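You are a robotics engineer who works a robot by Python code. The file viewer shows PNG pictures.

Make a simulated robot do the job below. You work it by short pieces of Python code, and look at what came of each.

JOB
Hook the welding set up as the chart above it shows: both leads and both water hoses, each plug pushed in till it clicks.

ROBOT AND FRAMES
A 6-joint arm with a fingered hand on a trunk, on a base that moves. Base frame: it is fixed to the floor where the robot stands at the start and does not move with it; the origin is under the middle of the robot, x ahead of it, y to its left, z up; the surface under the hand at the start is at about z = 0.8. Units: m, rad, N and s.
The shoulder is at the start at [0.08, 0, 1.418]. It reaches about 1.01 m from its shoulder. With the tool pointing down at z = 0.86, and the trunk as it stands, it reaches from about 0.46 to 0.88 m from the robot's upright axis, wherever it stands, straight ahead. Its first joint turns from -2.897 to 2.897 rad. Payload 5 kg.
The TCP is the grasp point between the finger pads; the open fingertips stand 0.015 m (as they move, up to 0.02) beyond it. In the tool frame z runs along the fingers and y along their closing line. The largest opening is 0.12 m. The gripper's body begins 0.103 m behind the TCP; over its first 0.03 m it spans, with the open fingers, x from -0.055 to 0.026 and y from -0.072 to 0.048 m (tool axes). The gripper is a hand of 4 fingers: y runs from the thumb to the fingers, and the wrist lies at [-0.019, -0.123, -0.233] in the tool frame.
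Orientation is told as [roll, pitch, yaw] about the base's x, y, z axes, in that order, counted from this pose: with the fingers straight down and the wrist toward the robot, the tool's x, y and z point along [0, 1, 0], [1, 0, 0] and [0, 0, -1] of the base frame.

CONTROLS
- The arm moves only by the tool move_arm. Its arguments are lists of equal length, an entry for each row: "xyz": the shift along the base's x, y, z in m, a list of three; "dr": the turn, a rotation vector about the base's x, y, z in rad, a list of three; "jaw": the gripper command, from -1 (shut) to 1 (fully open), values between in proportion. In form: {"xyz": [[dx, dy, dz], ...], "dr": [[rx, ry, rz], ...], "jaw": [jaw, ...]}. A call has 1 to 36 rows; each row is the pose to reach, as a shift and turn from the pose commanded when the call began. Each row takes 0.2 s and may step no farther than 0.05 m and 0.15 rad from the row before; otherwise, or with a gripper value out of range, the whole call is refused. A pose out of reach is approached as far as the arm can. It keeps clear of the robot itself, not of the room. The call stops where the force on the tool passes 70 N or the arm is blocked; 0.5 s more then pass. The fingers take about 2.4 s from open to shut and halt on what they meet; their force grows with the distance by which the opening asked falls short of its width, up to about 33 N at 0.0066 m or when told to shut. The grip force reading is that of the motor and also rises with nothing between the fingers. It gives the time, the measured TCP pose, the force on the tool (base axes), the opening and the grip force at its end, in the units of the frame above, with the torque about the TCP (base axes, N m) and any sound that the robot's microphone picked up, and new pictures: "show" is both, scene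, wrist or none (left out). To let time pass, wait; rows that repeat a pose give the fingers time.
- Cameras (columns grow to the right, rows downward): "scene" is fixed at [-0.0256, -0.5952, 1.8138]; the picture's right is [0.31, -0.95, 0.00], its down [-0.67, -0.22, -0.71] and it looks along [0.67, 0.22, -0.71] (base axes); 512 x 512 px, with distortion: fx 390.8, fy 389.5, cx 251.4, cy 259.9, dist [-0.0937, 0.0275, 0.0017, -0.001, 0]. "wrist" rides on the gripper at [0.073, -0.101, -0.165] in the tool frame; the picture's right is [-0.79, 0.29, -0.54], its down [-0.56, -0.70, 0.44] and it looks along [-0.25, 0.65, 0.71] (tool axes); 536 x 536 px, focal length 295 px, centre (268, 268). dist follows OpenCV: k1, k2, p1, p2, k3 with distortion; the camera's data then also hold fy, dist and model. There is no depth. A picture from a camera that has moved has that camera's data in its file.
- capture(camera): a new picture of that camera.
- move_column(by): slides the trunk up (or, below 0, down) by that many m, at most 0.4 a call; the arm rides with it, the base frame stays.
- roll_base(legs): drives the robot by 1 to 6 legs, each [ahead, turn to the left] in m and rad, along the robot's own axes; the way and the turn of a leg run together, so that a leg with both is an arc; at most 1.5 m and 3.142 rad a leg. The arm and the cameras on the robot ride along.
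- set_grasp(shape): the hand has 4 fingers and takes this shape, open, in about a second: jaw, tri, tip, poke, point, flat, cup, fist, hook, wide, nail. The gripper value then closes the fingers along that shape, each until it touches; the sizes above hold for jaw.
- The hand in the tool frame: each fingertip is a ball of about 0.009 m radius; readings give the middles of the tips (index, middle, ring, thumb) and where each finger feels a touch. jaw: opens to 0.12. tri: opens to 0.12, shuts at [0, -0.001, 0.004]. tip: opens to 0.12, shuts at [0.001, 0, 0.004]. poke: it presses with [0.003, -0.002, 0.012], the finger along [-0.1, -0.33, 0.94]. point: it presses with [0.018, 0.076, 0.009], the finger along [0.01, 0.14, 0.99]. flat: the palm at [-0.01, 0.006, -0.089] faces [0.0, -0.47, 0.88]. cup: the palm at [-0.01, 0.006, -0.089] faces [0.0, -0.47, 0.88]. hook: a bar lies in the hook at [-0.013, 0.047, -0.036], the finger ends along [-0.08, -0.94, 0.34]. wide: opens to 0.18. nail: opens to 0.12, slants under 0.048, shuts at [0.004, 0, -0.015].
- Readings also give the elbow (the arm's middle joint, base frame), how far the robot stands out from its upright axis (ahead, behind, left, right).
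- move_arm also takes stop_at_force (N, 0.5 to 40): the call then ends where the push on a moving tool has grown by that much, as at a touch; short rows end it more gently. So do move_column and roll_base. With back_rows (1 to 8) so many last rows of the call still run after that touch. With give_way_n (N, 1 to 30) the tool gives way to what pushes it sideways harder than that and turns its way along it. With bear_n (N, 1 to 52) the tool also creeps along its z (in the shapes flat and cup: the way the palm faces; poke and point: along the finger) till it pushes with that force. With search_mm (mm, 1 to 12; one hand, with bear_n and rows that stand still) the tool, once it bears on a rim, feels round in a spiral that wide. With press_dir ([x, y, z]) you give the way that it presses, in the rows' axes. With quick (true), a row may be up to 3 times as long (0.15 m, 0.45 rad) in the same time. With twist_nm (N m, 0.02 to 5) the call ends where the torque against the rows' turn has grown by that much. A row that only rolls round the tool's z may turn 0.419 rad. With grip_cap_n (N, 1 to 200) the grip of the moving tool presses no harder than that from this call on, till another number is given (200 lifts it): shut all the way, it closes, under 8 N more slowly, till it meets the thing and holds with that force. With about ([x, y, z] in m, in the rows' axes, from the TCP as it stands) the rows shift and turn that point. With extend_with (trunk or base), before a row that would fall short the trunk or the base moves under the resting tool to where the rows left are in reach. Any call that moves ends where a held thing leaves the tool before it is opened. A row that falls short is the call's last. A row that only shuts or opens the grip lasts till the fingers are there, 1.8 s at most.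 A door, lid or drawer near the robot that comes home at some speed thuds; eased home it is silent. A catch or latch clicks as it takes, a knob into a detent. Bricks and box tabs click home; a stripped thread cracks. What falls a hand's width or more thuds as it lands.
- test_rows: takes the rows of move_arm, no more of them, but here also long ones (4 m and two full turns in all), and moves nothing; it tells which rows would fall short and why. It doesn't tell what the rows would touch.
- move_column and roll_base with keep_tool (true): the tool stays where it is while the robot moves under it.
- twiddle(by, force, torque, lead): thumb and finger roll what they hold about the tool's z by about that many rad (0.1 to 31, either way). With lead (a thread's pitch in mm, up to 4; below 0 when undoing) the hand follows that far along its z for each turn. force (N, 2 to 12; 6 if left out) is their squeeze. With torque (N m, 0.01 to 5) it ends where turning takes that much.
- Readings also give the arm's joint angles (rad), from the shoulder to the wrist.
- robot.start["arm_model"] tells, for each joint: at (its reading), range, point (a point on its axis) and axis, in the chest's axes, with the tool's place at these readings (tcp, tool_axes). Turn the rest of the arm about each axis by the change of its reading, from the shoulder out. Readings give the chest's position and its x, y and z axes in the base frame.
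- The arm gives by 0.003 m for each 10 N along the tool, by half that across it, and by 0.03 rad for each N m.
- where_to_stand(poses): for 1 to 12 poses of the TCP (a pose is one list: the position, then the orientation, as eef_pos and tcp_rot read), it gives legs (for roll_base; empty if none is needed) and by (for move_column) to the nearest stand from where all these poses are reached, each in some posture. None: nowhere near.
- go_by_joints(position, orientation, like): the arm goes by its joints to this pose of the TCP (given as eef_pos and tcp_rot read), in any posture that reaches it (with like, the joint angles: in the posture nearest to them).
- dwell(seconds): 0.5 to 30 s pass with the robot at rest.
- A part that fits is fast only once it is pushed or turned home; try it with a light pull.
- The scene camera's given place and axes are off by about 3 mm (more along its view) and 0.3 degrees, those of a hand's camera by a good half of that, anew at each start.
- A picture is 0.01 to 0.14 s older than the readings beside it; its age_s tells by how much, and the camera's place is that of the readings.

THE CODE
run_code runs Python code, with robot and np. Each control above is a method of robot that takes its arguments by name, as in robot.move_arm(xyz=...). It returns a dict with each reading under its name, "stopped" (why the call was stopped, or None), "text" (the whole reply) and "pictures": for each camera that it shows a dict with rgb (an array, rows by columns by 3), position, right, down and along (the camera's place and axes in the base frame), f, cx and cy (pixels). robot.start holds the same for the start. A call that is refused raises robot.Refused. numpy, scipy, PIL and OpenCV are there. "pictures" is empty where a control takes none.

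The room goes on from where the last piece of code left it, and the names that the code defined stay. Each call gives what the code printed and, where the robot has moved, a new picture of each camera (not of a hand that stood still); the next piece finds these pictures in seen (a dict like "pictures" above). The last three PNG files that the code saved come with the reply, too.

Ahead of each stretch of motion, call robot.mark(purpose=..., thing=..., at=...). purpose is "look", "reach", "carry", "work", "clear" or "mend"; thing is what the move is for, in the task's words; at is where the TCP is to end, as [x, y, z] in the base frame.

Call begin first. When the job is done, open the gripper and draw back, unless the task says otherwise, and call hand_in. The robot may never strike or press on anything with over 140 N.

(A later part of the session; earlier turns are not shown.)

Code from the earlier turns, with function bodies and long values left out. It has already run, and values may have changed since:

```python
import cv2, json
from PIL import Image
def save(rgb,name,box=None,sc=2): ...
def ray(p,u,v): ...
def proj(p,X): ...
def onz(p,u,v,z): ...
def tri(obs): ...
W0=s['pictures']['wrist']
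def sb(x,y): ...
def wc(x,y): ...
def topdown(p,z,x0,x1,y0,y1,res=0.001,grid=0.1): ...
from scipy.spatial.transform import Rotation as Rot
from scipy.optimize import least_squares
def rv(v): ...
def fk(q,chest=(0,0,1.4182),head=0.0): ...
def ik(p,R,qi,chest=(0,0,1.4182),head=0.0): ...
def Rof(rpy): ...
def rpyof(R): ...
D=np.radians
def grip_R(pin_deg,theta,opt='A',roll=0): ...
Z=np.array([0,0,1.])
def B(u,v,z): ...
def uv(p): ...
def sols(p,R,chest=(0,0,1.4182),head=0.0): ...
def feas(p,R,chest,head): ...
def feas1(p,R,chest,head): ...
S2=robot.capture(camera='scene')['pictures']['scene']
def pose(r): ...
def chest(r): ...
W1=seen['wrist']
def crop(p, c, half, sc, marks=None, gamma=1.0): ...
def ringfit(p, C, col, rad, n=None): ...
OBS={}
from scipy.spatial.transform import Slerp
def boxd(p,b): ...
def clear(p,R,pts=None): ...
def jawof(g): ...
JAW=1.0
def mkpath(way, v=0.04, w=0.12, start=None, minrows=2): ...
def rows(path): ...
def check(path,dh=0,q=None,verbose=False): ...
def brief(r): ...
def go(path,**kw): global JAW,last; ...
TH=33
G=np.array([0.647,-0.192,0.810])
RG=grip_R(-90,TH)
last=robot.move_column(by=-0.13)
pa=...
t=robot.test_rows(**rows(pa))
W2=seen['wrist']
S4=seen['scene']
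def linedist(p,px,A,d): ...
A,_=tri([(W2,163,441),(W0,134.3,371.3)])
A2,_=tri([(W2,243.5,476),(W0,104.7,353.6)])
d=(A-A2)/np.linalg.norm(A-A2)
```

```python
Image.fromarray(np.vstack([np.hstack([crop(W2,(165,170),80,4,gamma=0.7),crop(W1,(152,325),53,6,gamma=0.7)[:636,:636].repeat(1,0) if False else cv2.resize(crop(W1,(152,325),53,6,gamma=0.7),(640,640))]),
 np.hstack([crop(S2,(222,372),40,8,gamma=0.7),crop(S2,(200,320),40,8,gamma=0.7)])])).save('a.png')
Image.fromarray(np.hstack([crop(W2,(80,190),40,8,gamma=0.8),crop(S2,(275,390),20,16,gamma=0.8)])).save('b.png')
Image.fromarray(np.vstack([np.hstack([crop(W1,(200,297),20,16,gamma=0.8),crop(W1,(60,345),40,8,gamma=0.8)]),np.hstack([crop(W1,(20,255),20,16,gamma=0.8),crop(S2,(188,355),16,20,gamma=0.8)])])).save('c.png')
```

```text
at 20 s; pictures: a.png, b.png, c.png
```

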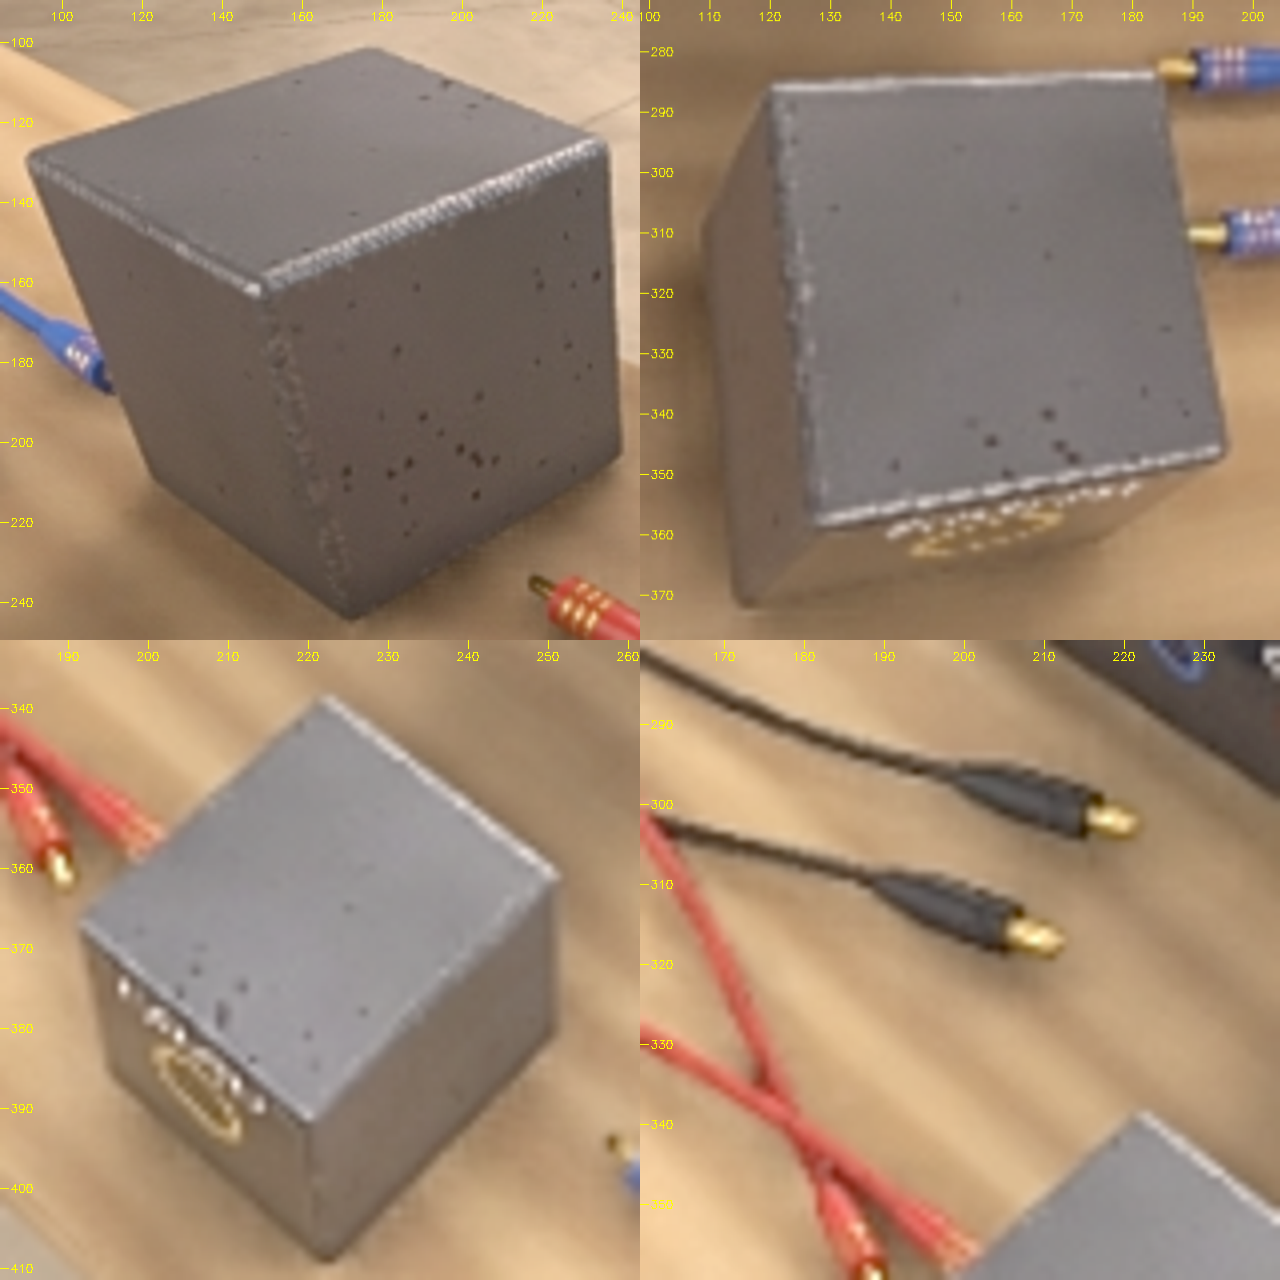

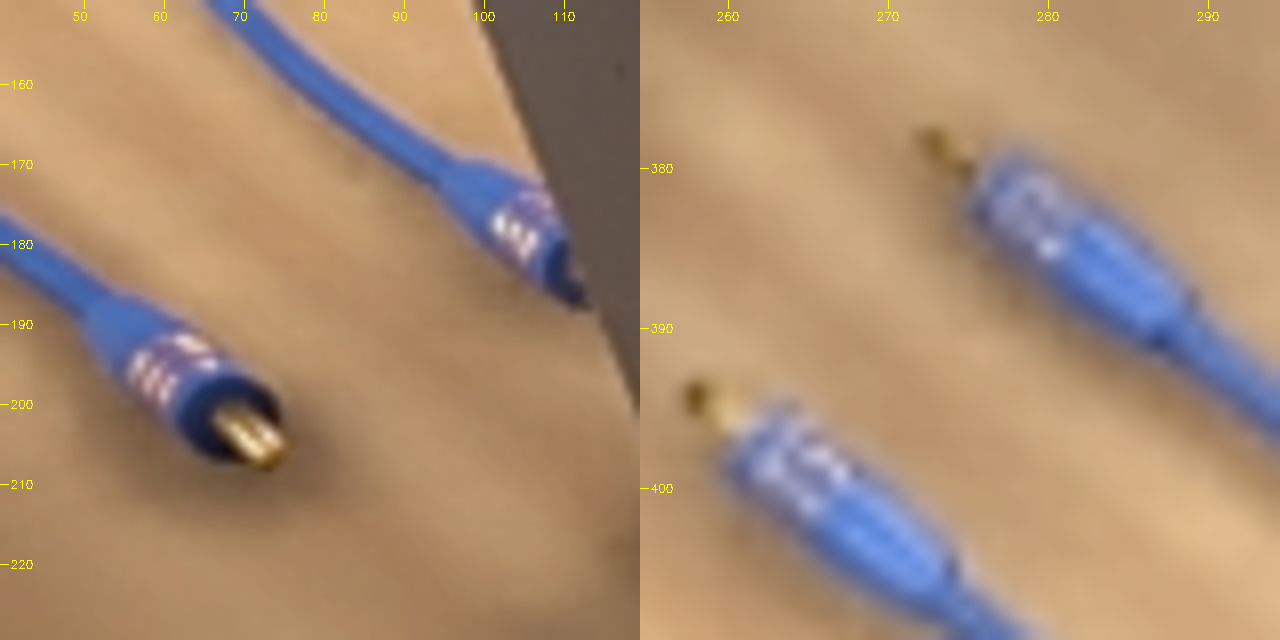

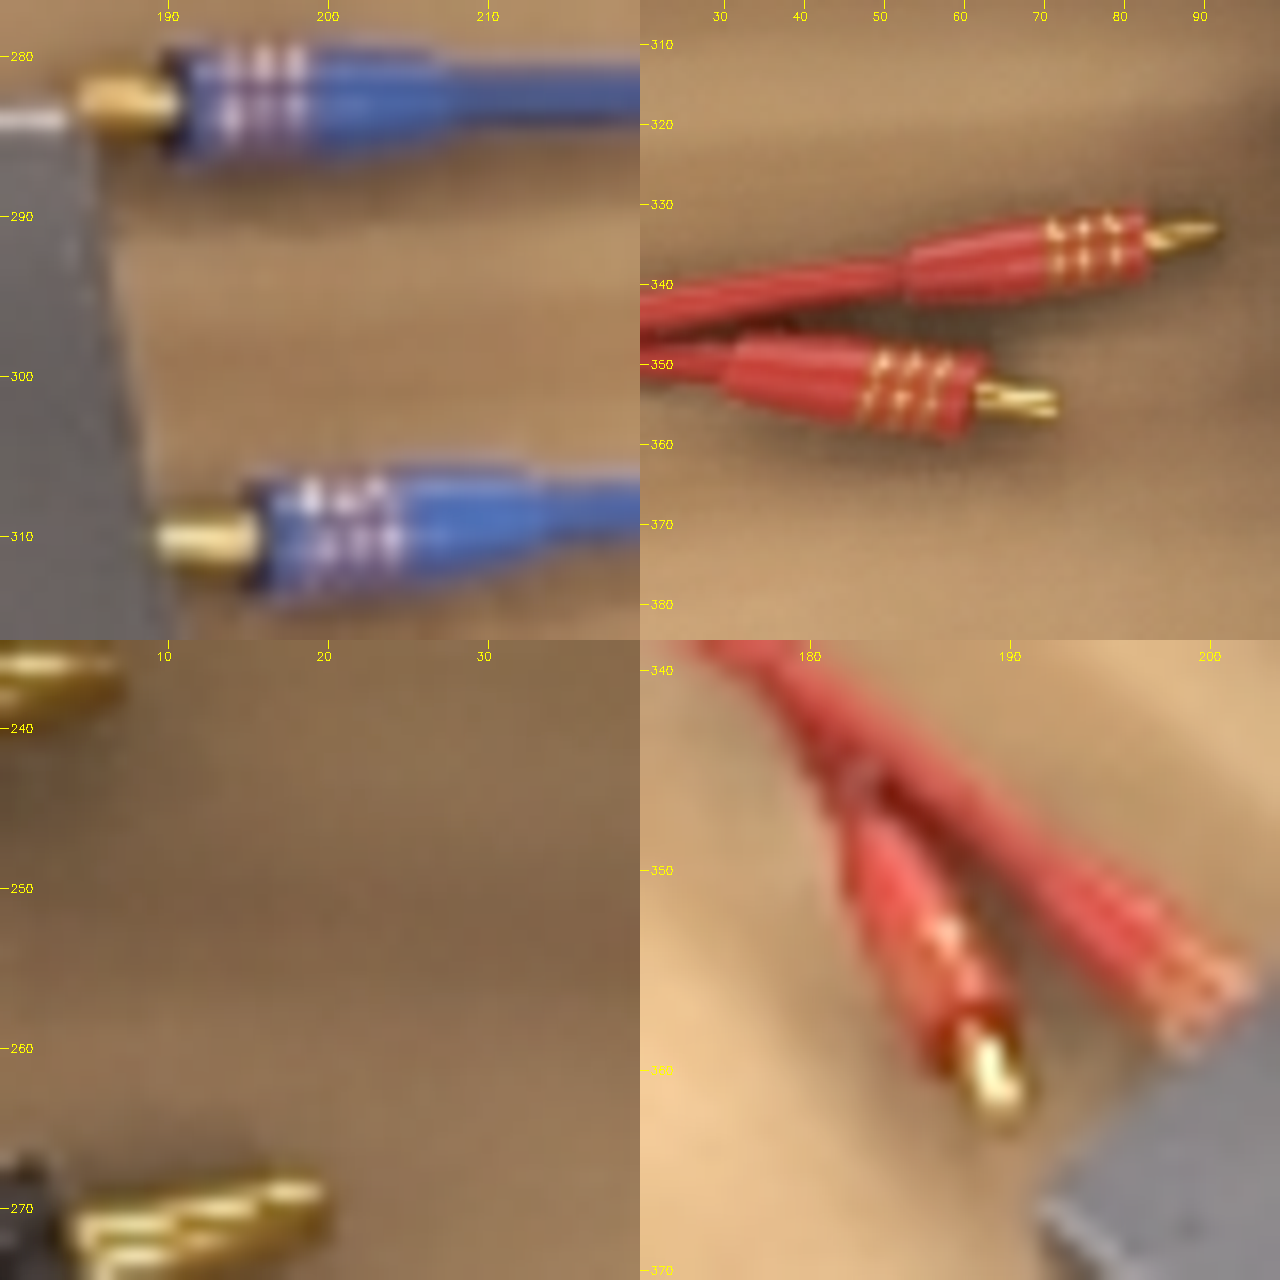

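```python
OBS.update({'g':[(W1,166.2,313.8),(S2,225,365),(W2,148.4,128.8)],'a':[(W1,166.2,340),(S2,211.8,374.8),(W2,190.7,113.7)],'b':[(W1,156.8,344.5),(S2,206,372.7),(W2,202.4,115.8)],
'h':[(W1,130.8,305.8),(W2,173,142.7)],'cd':[(W1,169.3,346.4),(S2,209.2,378.5),(W2,196,110.3)],
'b1tip':[(W2,140.5,430.5),(W0,145.3,376.8),(W1,6.5,237),(S2,221,302.3)],'b2tip':[(W2,193.5,352.5),(W0,116.8,412.7),(W1,19.7,269.8),(S2,211.6,317.3)],
'b1sh':[(W2,163,441),(W0,134.3,371.3)],'b1rear':[(W2,243.5,476),(W0,104.7,353.6),(S2,198.5,296.3)],'b2sh':[(W2,212.5,361),(W0,106.2,406.3)],'b2rear':[(W0,74,386),(S2,189,309.7)],
'rBtip':[(W2,255,230),(W1,71.5,354.7),(S2,189.7,361.7)],'rAtip':[(W2,218.3,235),(W1,91.6,333.3)],'rArear':[(W2,251,255),(W1,52.8,339)],'rBrear':[(W2,278,260),(W1,30.7,350.2)],
'bl1tip':[(W2,73.2,206),(W1,184.5,282.8),(S2,272.8,378.5)],'bl2tip':[(W1,189.3,310.2),(S2,257.8,394.3)],
'earth':[(S2,206.4,388.3),(W1,156,359.8)]})
CAL={'w':np.zeros(6),'s':np.zeros(6),'pp':{}}
def adj(p,e,e2=None):
    M=np.stack([p['right'],p['down'],p['along']],1);u_,_,vt=np.linalg.svd(M);M=u_@vt
    if e2 is not None: e=e+e2
    M2=M@rv(e[3:]);q=dict(p);q['position']=np.array(p['position'])+M@e[:3];q['right'],q['down'],q['along']=M2.T
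    return q
def cal(p): return adj(p,CAL['s'] if 'dist' in p else CAL['w'],CAL['pp'].get(id(p)))
PT={}
def bundle(verbose=True):
    keys=list(OBS);pics={}
    for k in keys:
        for o in OBS[k]:
            if 'dist' not in o[0]: pics[id(o[0])]=o[0]
    ids=list(pics);X0=np.array([tri(OBS[k])[0] for k in keys])
    sw=np.r_[[0.0018]*3,[D(0.18)]*3];ss=np.r_[0.003,0.003,0.006,[D(0.3)]*3];sp=np.r_[[0.0004]*3,[0.0012]*3]
    n=len(ids)
    def f(x,det=False):
        ew,es=x[:6]*sw,x[6:12]*ss;ep=x[12:12+6*n].reshape(n,6)*sp;X=X0+x[12+6*n:].reshape(-1,3)*0.003
        cams={i:adj(pics[i],ew,ep[j]) for j,i in enumerate(ids)};Sc=adj(S2,es);res=[]
        for k,Xk in zip(keys,X):
            rr=[]
            for p,a,b in OBS[k]:
                c=Sc if 'dist' in p else cams[id(p)]
                rr+=list((proj(c,Xk)[0]-[a,b]))
            if det and verbose: print(k,Xk,uv(Xk),np.round(rr,1))
            res+=rr
        if det: return ew,es,ep,X
        return np.r_[np.array(res)/0.45,x[:12+6*n]]
    o=least_squares(f,np.zeros(12+6*n+3*len(keys)),loss='soft_l1',f_scale=2.0)
    ew,es,ep,X=f(o.x,True);CAL['w']=ew;CAL['s']=es;CAL['pp']={i:ep[j] for j,i in enumerate(ids)}
    PT.update(dict(zip(keys,X)));print('wrist',ew,'scene',es,'pp',np.abs(ep).max(0),'cost',o.cost)
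bundle()
```

```text
power [ 0.8045 -0.1757  0.8522] [0.8064 0.1667 0.8522] [-0.1  0.1  0.1 -0. ]
in [ 0.7709 -0.2533  0.8547] [0.8073 0.0822 0.8547] [ 0. -0. -0.  0.]
out [ 0.7412 -0.3228  0.8569] [0.8084 0.0066 0.8569] [-0.  -0.1  0.  -0.1  0.1  0.1]
minus [ 0.6992 -0.4256  0.8562] [ 0.8118 -0.1045  0.8562] [ 0.1 -0.1  0.   0.1]
plus [ 0.6545 -0.5157  0.8571] [ 0.8076 -0.2049  0.8571] [ 0.  -0.1 -0.1 -0.1  0.1  0.1]
flow [ 0.5874 -0.6752  0.8573] [ 0.8113 -0.3779  0.8573] [ 0. -0.  0.  0.]
ret [ 0.5527 -0.7583  0.8575] [ 0.8134 -0.4679  0.8575] [-0.1  0.1 -0.  -0.1]
g [ 0.4528 -0.3766  0.9028] [ 0.5668 -0.1599  0.9028] [ 0.2 -2.7  2.6  0.1  2.3 -0. ]
a [ 0.4107 -0.3479  0.9082] [ 0.5167 -0.1508  0.9082] [-0.   0.1 -0.6  0.1 -0.3  0. ]
b [ 0.4123 -0.3319  0.9085] [ 0.5116 -0.1355  0.9085] [ 0.1  0.1 -0.4 -0.2 -0.2  0.1]
h [ 0.4859 -0.3294  0.9086] [ 0.5779 -0.1033  0.9086] [-0.2  0.4 -0.3 -0.1]
cd [ 0.3994 -0.3464  0.9085] [ 0.5057 -0.154   0.9085] [-0.1  0.1 -0.2  0.  -0.2 -0. ]
b1tip [ 0.7109 -0.254   0.8083] [0.7527 0.0571 0.8083] [-0.2  0.  -0.8  0.3 -0.2 -0.4  0.   0.6]
b2tip [ 0.6452 -0.2452  0.8085] [0.6892 0.0384 0.8085] [-0.4 -0.1  0.1 -0.  -0.4  0.4 -0.6  0.3]
b1sh [ 0.712  -0.2348  0.8089] [0.7459 0.0751 0.8089] [ 0.3 -0.   0.9 -0. ]
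b1rear [ 0.7146 -0.1744  0.808 ] [0.7237 0.1313 0.808 ] [-0.1 -0.1 -0.5 -0.3  0.6  0. ]
b2sh [ 0.6471 -0.2262  0.8079] [0.6831 0.0565 0.8079] [0.3 0.  0.5 0.1]
b2rear [ 0.6524 -0.1668  0.8092] [0.6638 0.113  0.8092] [-0.1 -0.   0.3 -0.1]
rBtip [ 0.4776 -0.2457  0.8103] [ 0.5363 -0.0302  0.8103] [-0.3 -0.  -0.1  0.2 -0.2 -0.1]
rAtip [ 0.4955 -0.2866  0.8057] [ 0.5693 -0.0602  0.8057] [-0.1 -0.  -0.1  0.1]
rArear [ 0.5158 -0.2369  0.806 ] [ 0.5676 -0.0066  0.806 ] [ 0.5  0.1  0.4 -0.4]
rBrear [ 0.5143 -0.2056  0.8065] [0.5535 0.0213 0.8065] [ 0.2  0.   0.1 -0.1]
bl1tip [ 0.5037 -0.489   0.8064] [ 0.659  -0.2418  0.8064] [ 0.1  0.1  0.2  0.2  0.1 -0.4]
bl2tip [ 0.4458 -0.4632  0.8049] [ 0.5956 -0.2418  0.8049] [ 0.   0.3  0.2 -0.2]
earth [ 0.395  -0.3361  0.8563] [ 0.4975 -0.1464  0.8563] [-0.1  0.1 -0.  -0.1]
wrist [ 0.0012 -0.0007  0.0015  0.0004  0.0022 -0.0015] scene [-0.0007 -0.0011  0.0017  0.001   0.0014 -0.0007] pp [0.     0.     0.0001 0.0002 0.0003 0.0001] cost 40.95169088969746
at 20 s; pictures: none, as the robot has not moved
```

```python
del OBS['g'];bundle(False)
ZB=0.7975;NY=-23.4;N=np.array([np.cos(D(NY)),np.sin(D(NY)),0])
def gpose(tip,ang,back,zc,th=TH,roll=0,hang=None):
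    d=np.array([np.cos(D(ang)),np.sin(D(ang)),0]);R=grip_R(ang if hang is None else hang,th,'A',roll)
    c=tip-d*back;c[2]=zc
    return c-R@np.array([0,-0.0005,0.004]),R
G,RG=gpose(PT['b2tip'],-95.2,0.0195+0.028,0.8082,hang=-94)
print(G)
pa=mkpath([(G+[0,0,0.02],RG,jawof(0.047)),(G,RG,jawof(0.045))],v=0.025)
check(pa)
robot.mark(purpose="reach",thing="black lead plug",at=G.tolist())
go(pa,stop_at_force=8)
```

```text
wrist [ 0.0012 -0.0003  0.0014  0.0011  0.0023 -0.0019] scene [-0.0017 -0.0012  0.0018  0.0007  0.002  -0.001 ] pp [0.     0.     0.     0.0002 0.0002 0.0003] cost 15.55992521933791
[ 0.6492 -0.1958  0.8116]
rows 4 ikerr 0.0000 margin 0.07 jump 0.12 clear (np.float64(0.017), 'j6', 'feeder') q end [-0.36  0.67  1.02 -0.84 -1.86  2.5 ]
t 23.0 uvz [0.6728 0.0851 0.816 ] stopped None F(uvz) [-0.3  0.9  4.5] T [0.0, -0.06, 0.0] gap 0.0465 grip 0.0 q [-0.36, 0.672, 0.0, 1.025, -0.845, -1.862, 2.492]
fingertips: [[0.0006, 0.0315, 0.0052], [-0.0111, -0.0052, -0.0548], [-0.033, -0.008, -0.0641], [0.0008, -0.0318, 0.0027]]
touch: [[-0.0061, 0.0322, 0.0139], -, -, [-0.006, -0.035, 0.0137]]
joints allow a turn about the tool's z of: [0.524, -5.236]
at 23 s; pictures: scene, wrist
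```

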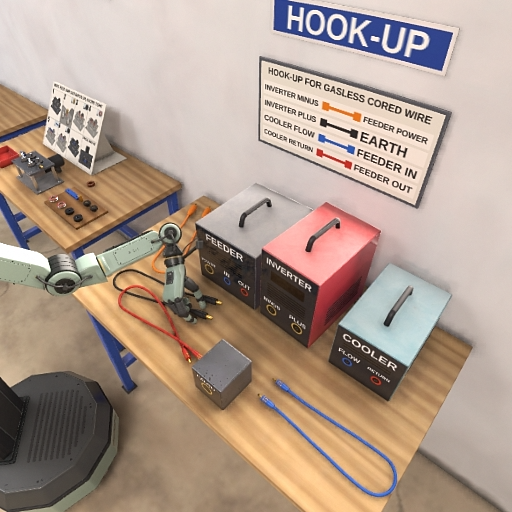

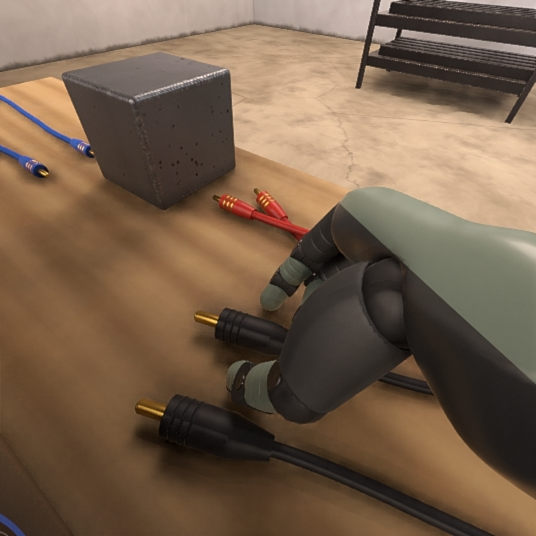

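```python
W3=seen['wrist'];p,R=pose(last)
tips=[p+R@np.array(t) for t in last['fingertips']]
c3=cal(W3)
mk=list(proj(c3,[tips[0],tips[3],(tips[0]+tips[3])/2,PT['b2tip'],PT['b2sh'],PT['b1tip'],PT['b1rear']]))
Image.fromarray(crop(W3,(220,370),100,6,mk,gamma=0.6)).save('a.png')
print(tips[0],tips[3],(tips[0]+tips[3])/2,np.round(mk,1))
print(R.T@(W3['position']-p),R.T@W3['right'],R.T@W3['down'],R.T@W3['along'])
```

```text
[ 0.6176 -0.1971  0.812 ] [ 0.6809 -0.2002  0.8142] [ 0.6493 -0.1987  0.8131] [[269.8 296.5]
 [242.2 373.9]
 [257.5 331.1]
 [196.6 316.8]
 [220.7 324.7]
 [139.3 406.8]
 [271.2 449.7]]
[ 0.0716 -0.1013 -0.1632] [-0.7887  0.2894 -0.5424] [-0.5605 -0.7007  0.4414] [-0.2524  0.6521  0.7149]
at 23 s; pictures: a.png
```

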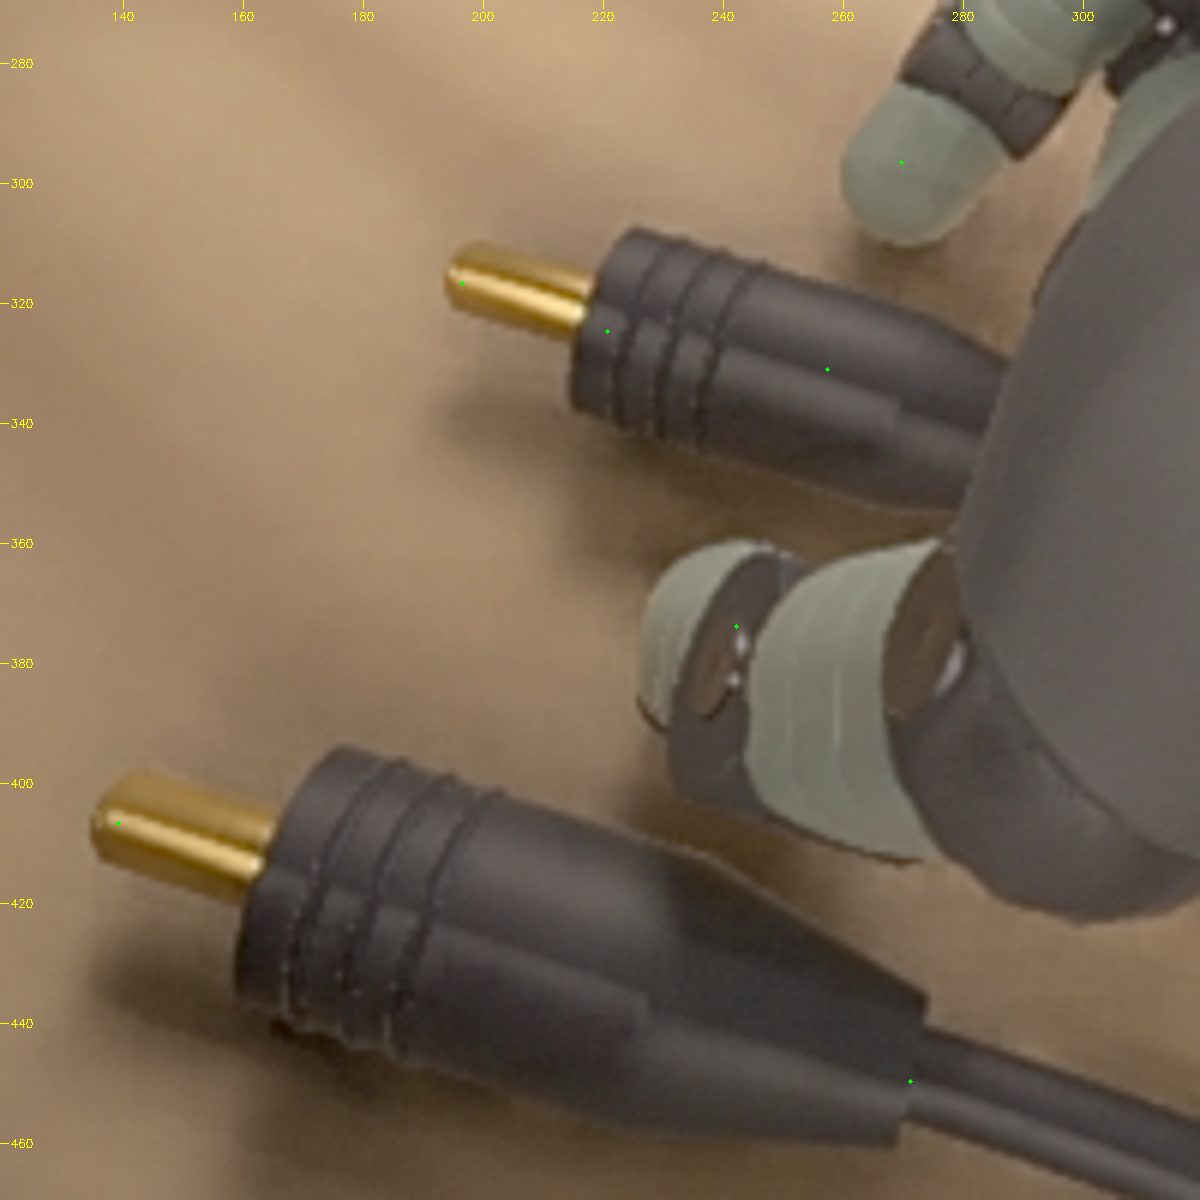

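```python
def raw(xyz,jaw,dr=None,**kw):
    global last,JAW
    n=len(xyz);jaw=[jaw]*n if np.isscalar(jaw) else jaw
    last=robot.move_arm(xyz=[[float(a) for a in x] for x in xyz],dr=[[0,0,0]]*n if dr is None else [[float(a) for a in x] for x in dr],jaw=[float(j) for j in jaw],**kw);JAW=float(jaw[-1]);brief(last);return last
raw([[0,0,0.003]]*2,[-0.5,-1])
W4=robot.capture(camera='wrist')['pictures']['wrist'];r4=last
Image.fromarray(crop(W4,(250,340),70,8,gamma=0.6)).save('a.png')
```

```text
t 25.1 uvz [0.6731 0.085  0.8164] stopped None F(uvz) [0.  0.2 0.8] T [-0.03, -0.05, -0.06] gap 0.016 grip 15.1 q [-0.36, 0.672, 0.0, 1.025, -0.846, -1.864, 2.491]
fingertips: [[0.0032, 0.0154, 0.0051], [-0.0109, -0.0047, -0.0617], [-0.0327, -0.0082, -0.0711], [0.0013, -0.0202, 0.0025]]
touch: [[0.0023, 0.009, 0.0054], -, -, [0.0005, -0.0142, 0.0043]]
joints allow a turn about the tool's z of: [0.524, -5.236]
at 25 s; pictures: scene, wrist, a.png
```

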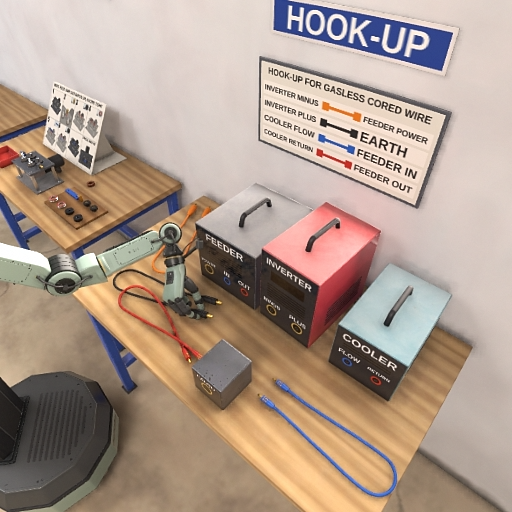

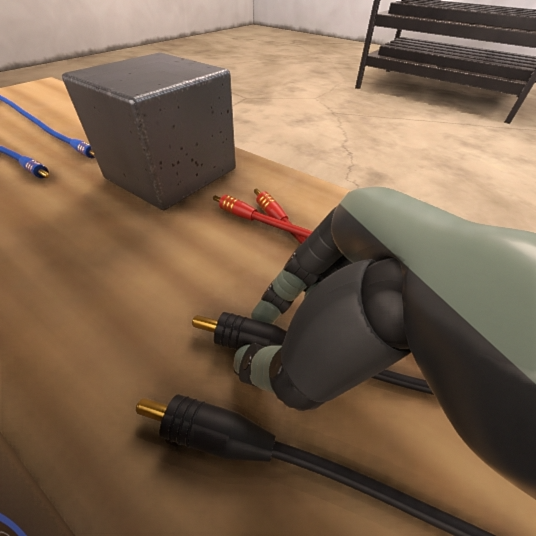

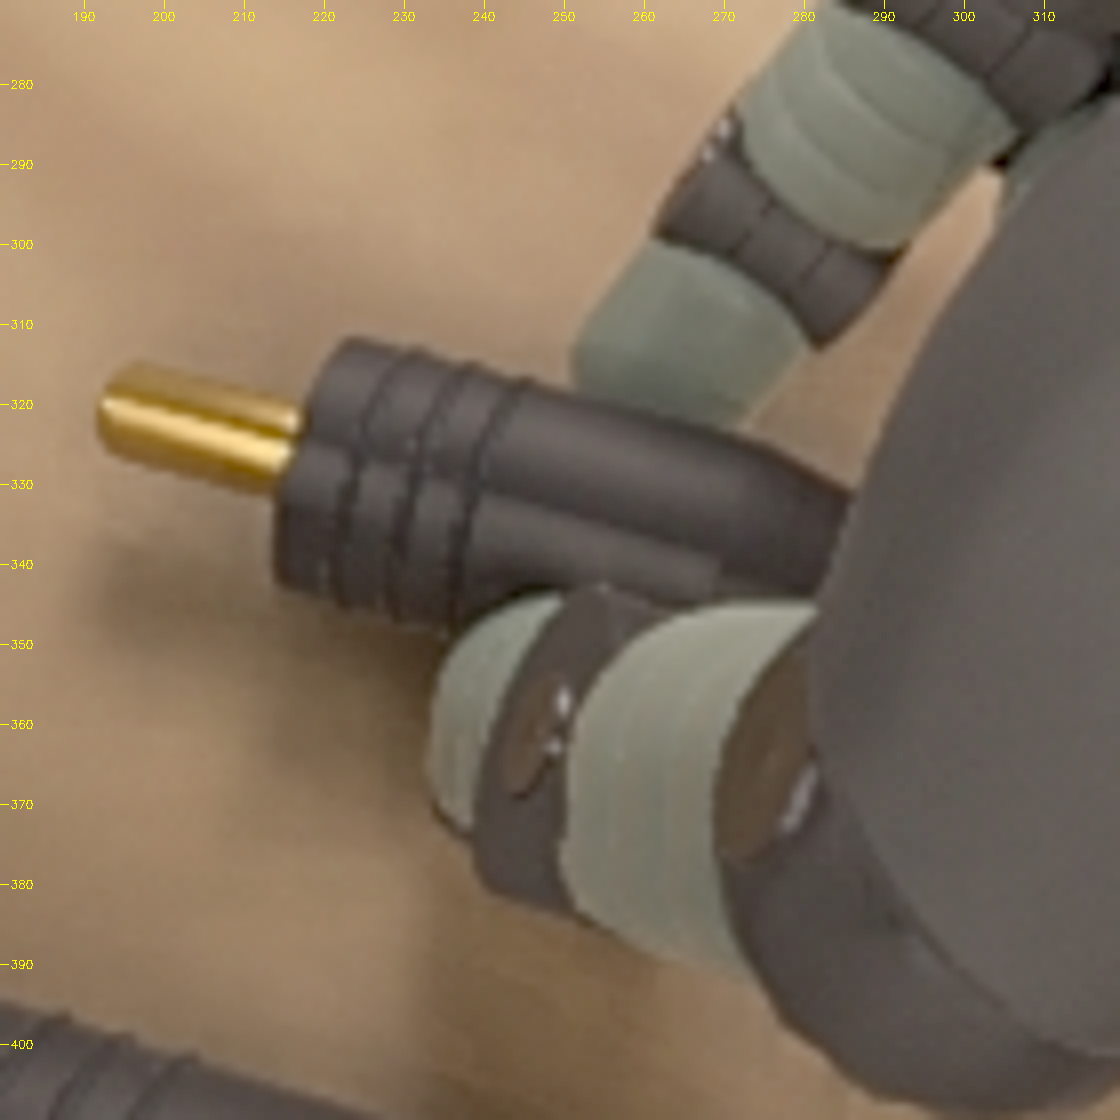

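```python
SOCK={k:PT[k].copy() for k in('power','in','out','minus','plus','flow','ret','earth')}
RI=grip_R(NY,TH)
def pre(sock,tip_t,gap,R): return sock-N*gap-R@tip_t
tip_t=np.array([0.0014,-0.0026,0.0049])+0.0465*np.array([np.cos(D(TH)),0,np.sin(D(TH))])
PP=pre(SOCK['plus']+0.002*Z,tip_t,0.024,RI);print(uv(PP))
p0,Q0=pose(last)
pa=mkpath([(B(0.678,0.06,0.85),grip_R(-85,TH),-1),(B(0.715,-0.06,0.865),grip_R(-50,TH),-1)],v=0.035)
q=check(pa)
pb=mkpath([(PP,RI,-1),(PP+0.045*N,RI,-1)],start=(pa[0][-1],pa[1][-1]),v=0.035)
check(pb,-0.07,q,True)
robot.mark(purpose="carry",thing="black lead plug to INVERTER PLUS",at=PP.tolist())
go(pa)
```

```text
[ 0.7333 -0.2084  0.8623]
rows 8 ikerr 0.0000 margin 0.15 jump 0.16 clear (np.float64(0.021), 'j6', 'feeder') q end [-0.07  0.62  1.27 -0.59 -1.29  1.61]
[ 0.712 -0.083  0.865] [-0.02  0.69  1.36 -0.51 -1.37  1.45] 0.0 (np.float64(0.021), 'ring', 'earth')
[ 0.712 -0.122  0.864] [ 0.05  0.73  1.27 -0.41 -1.27  1.34] 0.0 (np.float64(0.011), 'palm2', 'earth')
[ 0.715 -0.153  0.863] [ 0.11  0.79  1.15 -0.31 -1.17  1.22] 0.0 (np.float64(0.012), 'palm2', 'earth')
[ 0.722 -0.179  0.863] [ 0.16  0.86  1.02 -0.22 -1.07  1.1 ] 0.0 (np.float64(0.014), 'palm2', 'earth')
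[ 0.729 -0.198  0.862] [ 0.19  0.93  0.88 -0.12 -0.98  0.98] 0.0 (np.float64(0.018), 'palm2', 'earth')
[ 0.738 -0.212  0.862] [ 0.21  1.    0.72 -0.05 -0.89  0.89] 0.0 (np.float64(0.026), 'palm2', 'earth')
[ 0.764 -0.211  0.862] [ 0.18  1.1   0.52 -0.09 -0.79  0.94] 0.0 (np.float64(0.045), 'palm2', 'earth')
[ 0.778 -0.208  0.862] [ 0.17  1.19  0.34 -0.12 -0.69  0.98] 0.0 (np.float64(0.031), 'cam', 'inv')
rows 8 ikerr 0.0000 margin 0.30 jump 0.20 clear (np.float64(0.011), 'palm2', 'earth') q end [ 0.17  1.19  0.34 -0.12 -0.69  0.98]
t 27.4 uvz [ 0.7135 -0.0603  0.8635] stopped None F(uvz) [ 0.3  0.3 -0.6] T [0.02, -0.03, -0.08] gap 0.0157 grip 33.2 q [-0.066, 0.616, 0.0, 1.274, -0.585, -1.288, 1.607]
fingertips: [[0.0025, 0.0143, 0.0041], [-0.0107, -0.0025, -0.069], [-0.0328, -0.0057, -0.0777], [0.0016, -0.021, 0.0031]]
touch: [[0.0028, 0.0075, 0.0046], -, -, [0.0007, -0.0145, 0.0037]]
joints allow a turn about the tool's z of: [1.396, -3.142]
at 28 s; pictures: scene, wrist
```

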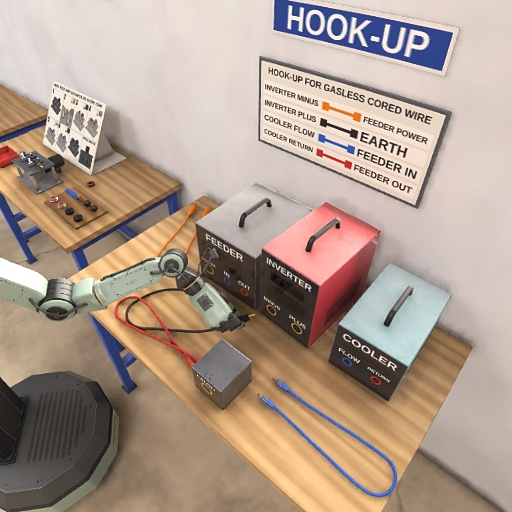

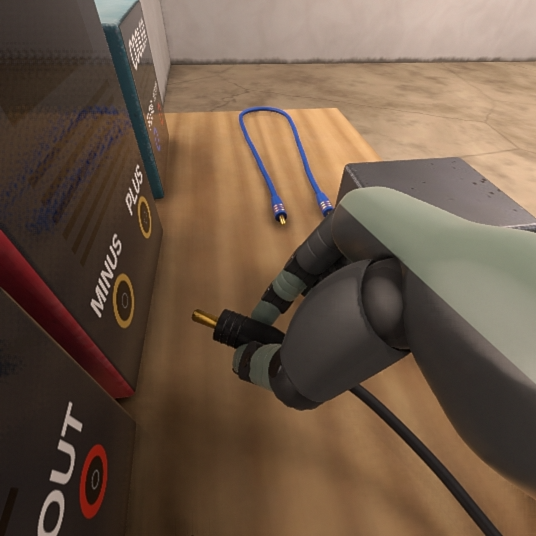

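```python
from scipy.ndimage import map_coordinates
W5=seen['wrist'];S5=seen['scene'];r5=last
LEAD=dict(Lp=0.0198,rp=0.0042,Rb=0.0112,Lc=0.038)
def samp(im,px): return np.stack([map_coordinates(im[...,c],[px[...,1],px[...,0]],order=1,mode='nearest') for c in range(3)],-1)
def model_pts(cam,tip,d,M,spec):
    o=cam['position'];out=[]
    w=o-tip;wp=w-(w@d)*d;L=np.linalg.norm(wp);e1=wp/L;e2=np.cross(d,e1)
    for kind,a,b in spec:
        if kind in('pin','body'):
            r=M['rp'] if kind=='pin' else M['Rb'];s_=a if kind=='pin' else M['Lp']+a
            c=r/L;n=c*e1+b*np.sqrt(1-c*c)*e2;X=tip-d*s_+r*n;out.append((X,X-d*0.001))
        else:
            r,s_=(M['rp']*0.8,0.0) if kind=='end' else (M['Rb']*0.985,M['Lp'])
            sg=1 if (o-(tip-d*s_))@d<0 else -1   # camera behind the rim: near side is the outline
            f=lambda t:tip-d*s_+r*(sg*np.cos(t)*e1+np.sin(t)*e2)
            out.append((f(a),f(a+0.05)))
    A=proj(cam,[x[0] for x in out]);Bq=proj(cam,[x[1] for x in out]);T=Bq-A;T/=np.linalg.norm(T,axis=1)[:,None]
    return A,np.stack([-T[:,1],T[:,0]],1)
def find_edges(rgb,A,Nn,w):
    im=cv2.GaussianBlur(np.sqrt(rgb.astype(np.float32)),(0,0),0.6);t=np.arange(-w,w+0.01,0.1)
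    P=A[:,None,:]+t[None,:,None]*Nn[:,None,:]
    g=np.linalg.norm(samp(im,P+0.6*Nn[:,None,:])-samp(im,P-0.6*Nn[:,None,:]),axis=-1)
    g2=g*np.exp(-0.5*(t/(w*1.2))**2)
    k=g2.argmax(1);out=[];ok=[]
    for i,kk in enumerate(k):
        lo,hi=max(0,kk-9),min(len(t),kk+10);ww=np.clip(g[i,lo:hi]-0.6*g[i,kk],0,None)+1e-9
        out.append(A[i]+Nn[i]*(ww@t[lo:hi]/ww.sum()));ok.append(g[i,kk]>0.35 and 0<kk<len(t)-1)
    return np.array(out),np.array(ok)
def mkspec(M,up=0.03,lo=0.014,end=True):
    sp=[('pin',s_,b) for s_ in np.linspace(0.003,M['Lp']-0.006,6) for b in(1,-1)]
    sp+=[('body',s_,1) for s_ in np.arange(0.002,up,0.0015)]+[('body',s_,-1) for s_ in np.arange(0.002,lo,0.0015)]
    if end: sp+=[('end',a,0) for a in(-0.7,-0.35,0,0.35,0.7)]
    sp+=[('sh',a,0) for a in(-1.15,-1.0,-0.85,-0.7,0.7,0.85,1.0,1.15)]
    return sp
def dirof(a,e): return np.array([np.cos(a)*np.cos(e),np.sin(a)*np.cos(e),np.sin(e)])
def show(p,c,half,sc,A,E,ok,gamma=0.6):
    a=crop(p,c,half,sc,None,gamma);x0,y0=int(round(c[0]-half)),int(round(c[1]-half))
    for m,e,k in zip(A,E,ok):
        cv2.circle(a,(int((m[0]-x0+.5)*sc),int((m[1]-y0+.5)*sc)),2,(0,255,0),-1)
        if k: cv2.circle(a,(int((e[0]-x0+.5)*sc),int((e[1]-y0+.5)*sc)),2,(255,0,0),-1)
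    return a
# calibrate the sizes on the plugs lying on the bench
items=[('b1',W2,0.034,0.034),('b1',W3,0.034,0.034),('b2',W2,0.012,0.012),('b2',W3,0.03,0.03)]
x=np.r_[PT['b1tip'],D(-92.7),0,PT['b2tip'],D(-95),0,0.0198,0.0042,0.0112]
def unpack(x,k):
    y=x[:5] if k=='b1' else x[5:10]
    return y[:3],dirof(y[3],y[4]),dict(Lp=x[10],rp=x[11],Rb=x[12],Lc=0.038)
for w in(4,3,2,2):
    Es=[]
    for k,p,up,lo in items:
        tip,d,M=unpack(x,k);sp=mkspec(LEAD,up,lo);A,Nn=model_pts(cal(p),tip,d,M,sp);E,ok=find_edges(p['rgb'],A,Nn,w);Es.append((sp,E,ok))
    def f(x):
        res=[]
        for (k,p,up,lo),(sp,E,ok) in zip(items,Es):
            tip,d,M=unpack(x,k);A,Nn=model_pts(cal(p),tip,d,M,sp);res+=list((((A-E)*Nn).sum(1))[ok]/0.4)
        return np.r_[res,(x[2]-x[7])/0.0005,x[4]/0.02,x[9]/0.02]
    o=least_squares(f,x,loss='soft_l1',x_scale=np.r_[[1e-3]*3,.01,.01,[1e-3]*3,.01,.01,1e-3,1e-3,1e-3]);x=o.x
print(x,np.degrees(x[[3,4,8,9]]),np.std(o.fun))
ims=[]
for (k,p,up,lo),(sp,E,ok) in zip(items,Es):
    tip,d,M=unpack(x,k);A,Nn=model_pts(cal(p),tip,d,M,sp);ims.append(show(p,A.mean(0),50,6,A,E,ok))
Image.fromarray(np.vstack([np.hstack(ims[:2]),np.hstack(ims[2:])])).save('a.png')
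xcal=x
```

```text
[ 0.7132 -0.2506  0.8173 -1.5905  0.0207  0.649  -0.2429  0.8156 -1.6315  0.0243  0.0186  0.0009  0.0109] [-91.1301   1.1853 -93.4758   1.3943] 1.2054176043388432
at 28 s; pictures: a.png
```

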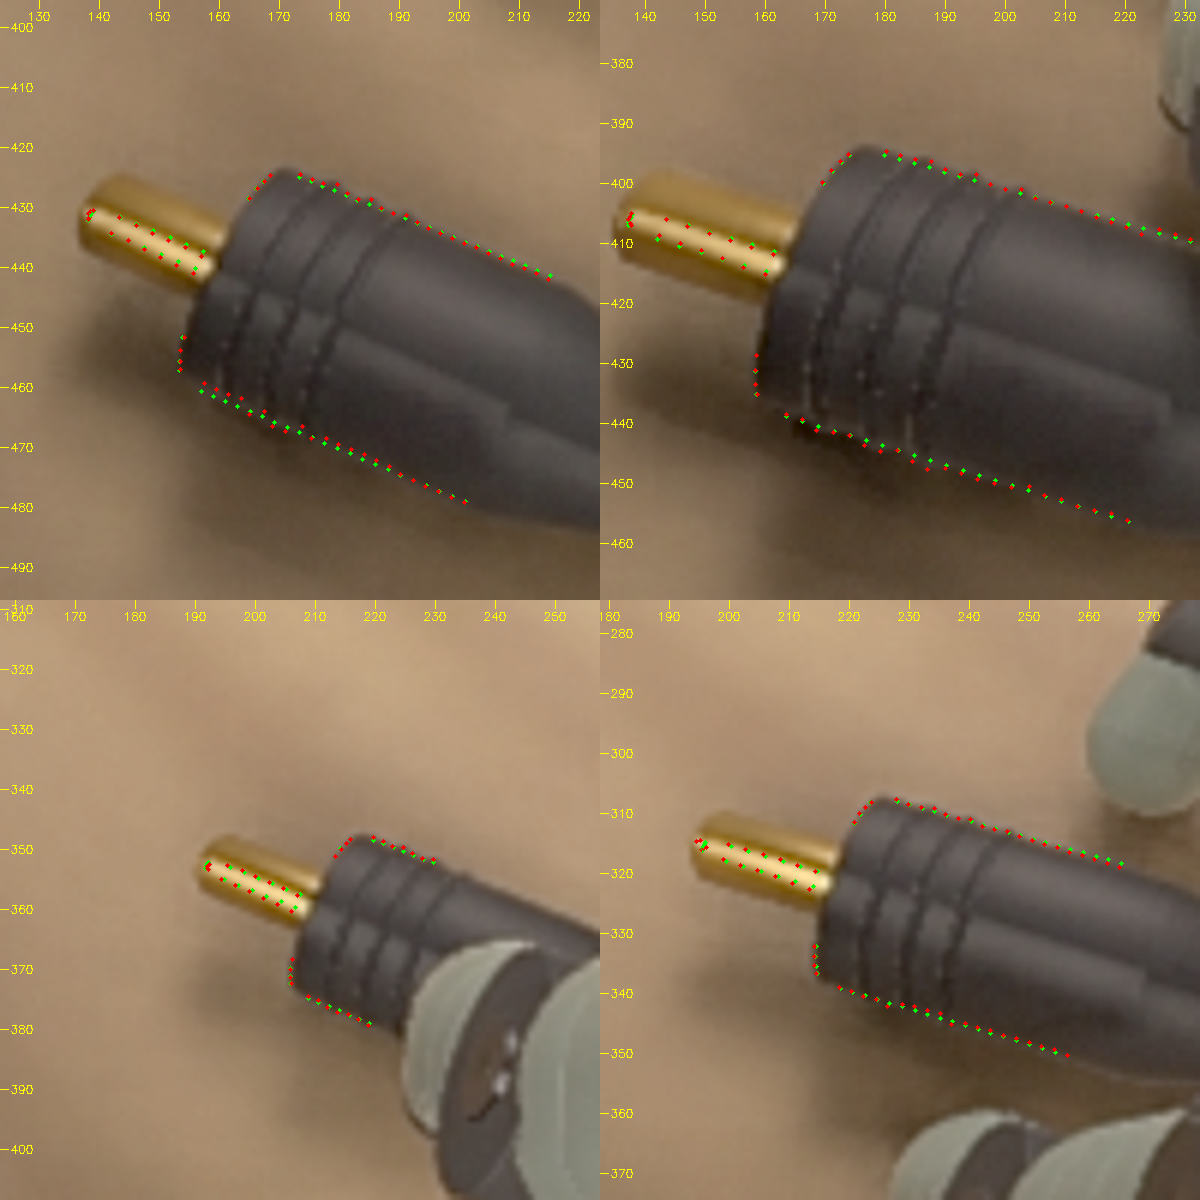

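```python
def find_edges2(rgb,A,Nn,w,spec):
    E,ok=find_edges(rgb,A,Nn,w)
    f=rgb.astype(np.float32)+6
    ch=(np.clip(1-f[...,2]/f[...,1],0,0.62)*9)**2
    E2,ok2=find_edges(np.stack([ch]*3,-1),A,Nn,min(w,3))
    pin=np.array([s_[0] in('pin','end') for s_ in spec])
    E[pin]=E2[pin];ok[pin]=ok2[pin]
    return E,ok
x=np.r_[PT['b1tip'],D(-92.7),0,PT['b2tip'],D(-95),0,0.0198,0.0042,0.0112]
for w in(3,2,2):
    Es=[]
    for k,p,up,lo in items:
        tip,d,M=unpack(x,k);sp=mkspec(LEAD,up,lo);A,Nn=model_pts(cal(p),tip,d,M,sp);E,ok=find_edges2(p['rgb'],A,Nn,w,sp);Es.append((sp,E,ok))
    def f(x):
        res=[]
        for (k,p,up,lo),(sp,E,ok) in zip(items,Es):
            tip,d,M=unpack(x,k);A,Nn=model_pts(cal(p),tip,d,M,sp);res+=list((((A-E)*Nn).sum(1))[ok]/0.5)
        return np.r_[res,(x[2]-0.8115)/0.0005,(x[7]-0.8115)/0.0005,x[4]/0.01,x[9]/0.01]
    o=least_squares(f,x,loss='soft_l1',x_scale=np.r_[[1e-3]*3,.01,.01,[1e-3]*3,.01,.01,1e-3,1e-3,1e-3]);x=o.x
print(x,np.degrees(x[[3,4,8,9]]),np.std(o.fun))
ims=[]
for (k,p,up,lo),(sp,E,ok) in zip(items,Es):
    tip,d,M=unpack(x,k);A,Nn=model_pts(cal(p),tip,d,M,sp);ims.append(show(p,A.mean(0),50,6,A,E,ok))
Image.fromarray(np.vstack([np.hstack(ims[:2]),np.hstack(ims[2:])])).save('a.png')
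for W,rr in((W2,None),(W4,r4),(W5,r5)):
    if rr: p,R=pose(rr);print(R.T@(W['position']-p))
```

```text
[ 0.7118 -0.252   0.8145 -1.6146 -0.0031  0.6472 -0.2442  0.8134 -1.6584  0.0005  0.0194  0.0041  0.011 ] [-92.5094  -0.1766 -95.0178   0.0268] 0.9522008357850742
[ 0.0719 -0.1024 -0.1628]
[ 0.0724 -0.1035 -0.1647]
at 28 s; pictures: a.png
```

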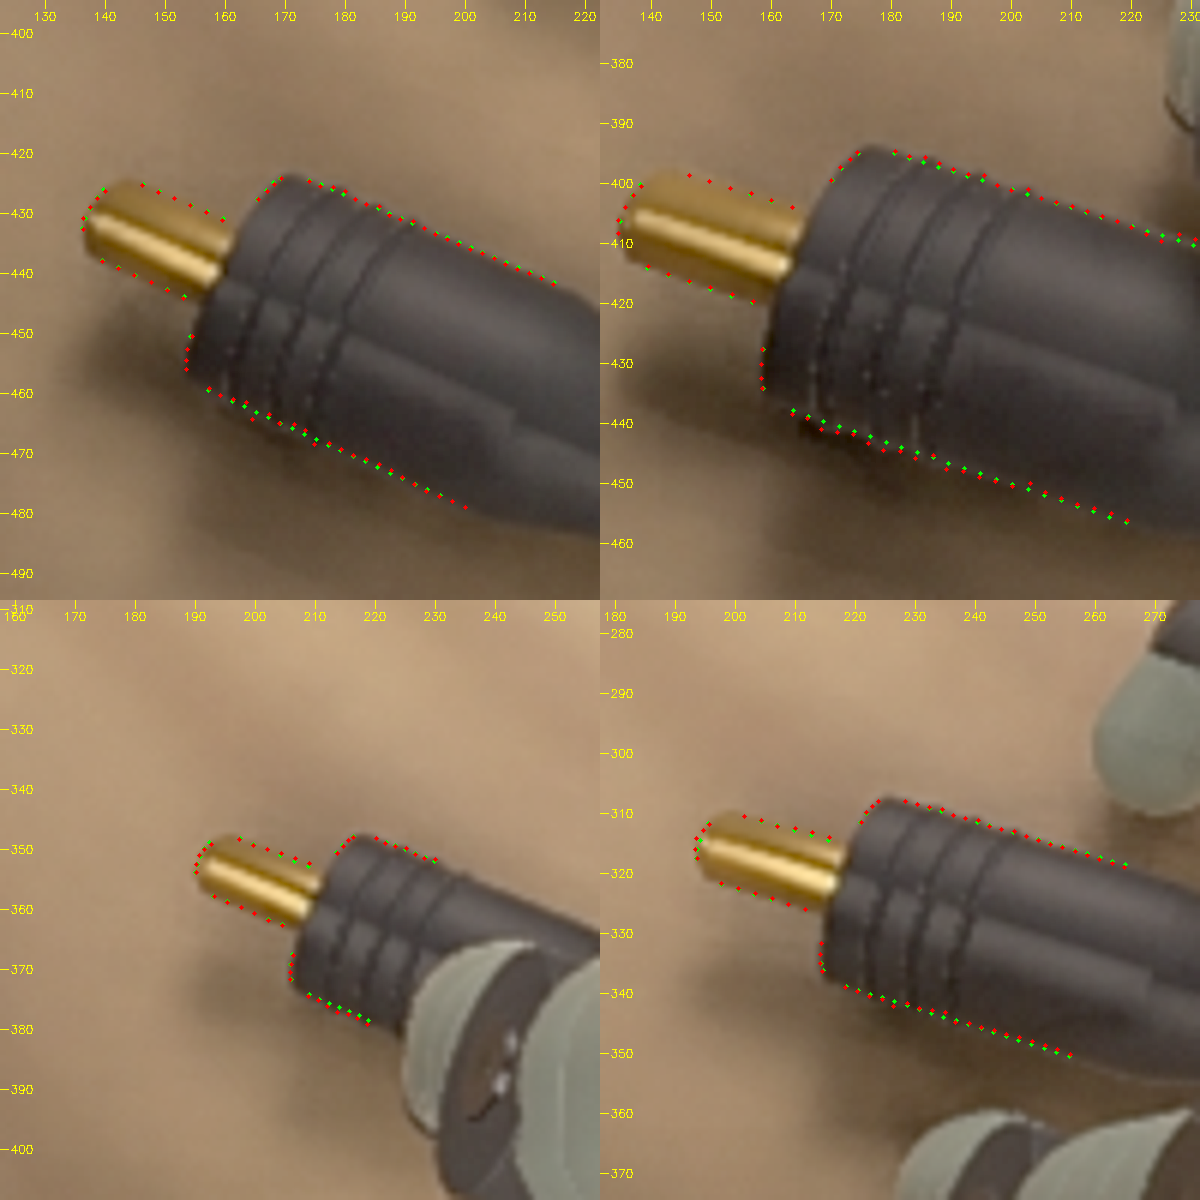

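```python
import re
LEAD=dict(Lp=0.0195,rp=0.0041,Rb=0.011,Lc=0.038,up=0.02,lo=0.012)
def touches(r):
    t=r.get('touch');p,R=pose(r)
    if t is None: return None
    return t
def held(W,r,M,tip_px,grip=0.047,pitch0=TH,extra=None,tag='a.png',verbose=True):
    p,R=pose(r);cam=cal(W);ft=np.array(r['fingertips'])
    l=[x for x in r['text'].split('\n') if x.startswith('touch')][0]
    tt=[np.array(eval(m)) for m in re.findall(r'\[[-\d., e]+\]',l)]
    a,b=tt[0],tt[-1];mid=p+R@((a+b)/2);cl=R@(ft[0]-ft[3]);cl/=np.linalg.norm(cl)
    o,rr=ray(cam,*tip_px);tt_=((mid-o)@R[:,1])/(rr@R[:,1]);tip=o+rr*tt_;d=(tip-mid)/np.linalg.norm(tip-mid)
    x=np.r_[tip,np.arctan2(d[1],d[0]),np.arcsin(d[2])];sp=mkspec(M,M['up'],M['lo'])
    for w in(4,3,2,2):
        A,Nn=model_pts(cam,x[:3],dirof(*x[3:]),M,sp);E,ok=find_edges2(W['rgb'],A,Nn,w,sp)
        def f(x):
            d=dirof(*x[3:]);A,Nn=model_pts(cam,x[:3],d,M,sp);w_=mid-x[:3];off=w_-(w_@d)*d
            res=np.r_[(((A-E)*Nn).sum(1))[ok]/0.7,off/0.001,(d@cl)/0.04]
            if extra: res=np.r_[res,extra(x[:3],d)]
            return res
        o_=least_squares(f,x,loss='soft_l1',f_scale=1.5,x_scale=np.r_[[1e-3]*3,.01,.01]);x=o_.x
    d=dirof(*x[3:]);A,Nn=model_pts(cam,x[:3],d,M,sp)
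    cov=np.linalg.inv(o_.jac.T@o_.jac)
    w_=mid-x[:3]
    if verbose: print('tip uvz',uv(x[:3]),'yaw %.1f pitch %.1f'%tuple(np.degrees(x[3:])),'| tool tip',R.T@(x[:3]-p),'dir',R.T@d,'grip at %.4f'%(-w_@d),'off',R.T@(w_-(w_@d)*d),'sd',np.sqrt(np.diag(cov)))
    return x[:3],d,show(W,A.mean(0),45,7,A,E,ok)
t4,d4,i4=held(W4,r4,LEAD,(193,321.5))
t5,d5,i5=held(W5,r5,LEAD,(194,314.5))
Image.fromarray(np.hstack([i4,i5])).save('a.png')
Image.fromarray(np.hstack([crop(W5,(123,300),35,6,gamma=0.7),crop(W5,(145,217),35,6,gamma=0.7),crop(W5,(95,480),42,5,gamma=0.7)])).save('b.png')
Image.fromarray(crop(S5,(250,315),30,14,list(proj(cal(S5),[t5,t5-d5*0.0195])),gamma=0.8)).save('c.png')
print(proj(cal(W5),[SOCK['minus'],SOCK['plus'],SOCK['out']]))
```

```text
tip uvz [0.696  0.0412 0.8137] yaw -92.0 pitch 1.4 | tool tip [ 0.0395 -0.0065  0.0291] dir [ 0.8494 -0.0338  0.5267] grip at 0.0453 off [ 0.0003  0.0023 -0.0004] sd [0.0006 0.0004 0.0011 0.0133 0.0217]
tip uvz [ 0.7593 -0.0774  0.8665] yaw -50.6 pitch 7.9 | tool tip [ 0.0425 -0.0047  0.0238] dir [0.907  0.0102 0.421 ] grip at 0.0452 off [ 0.0003  0.0016 -0.0006] sd [0.0003 0.0006 0.0011 0.0142 0.024 ]
[[125.1092 300.17  ]
 [145.399  217.2513]
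 [ 96.5686 474.2436]]
at 28 s; pictures: a.png, b.png, c.png
```

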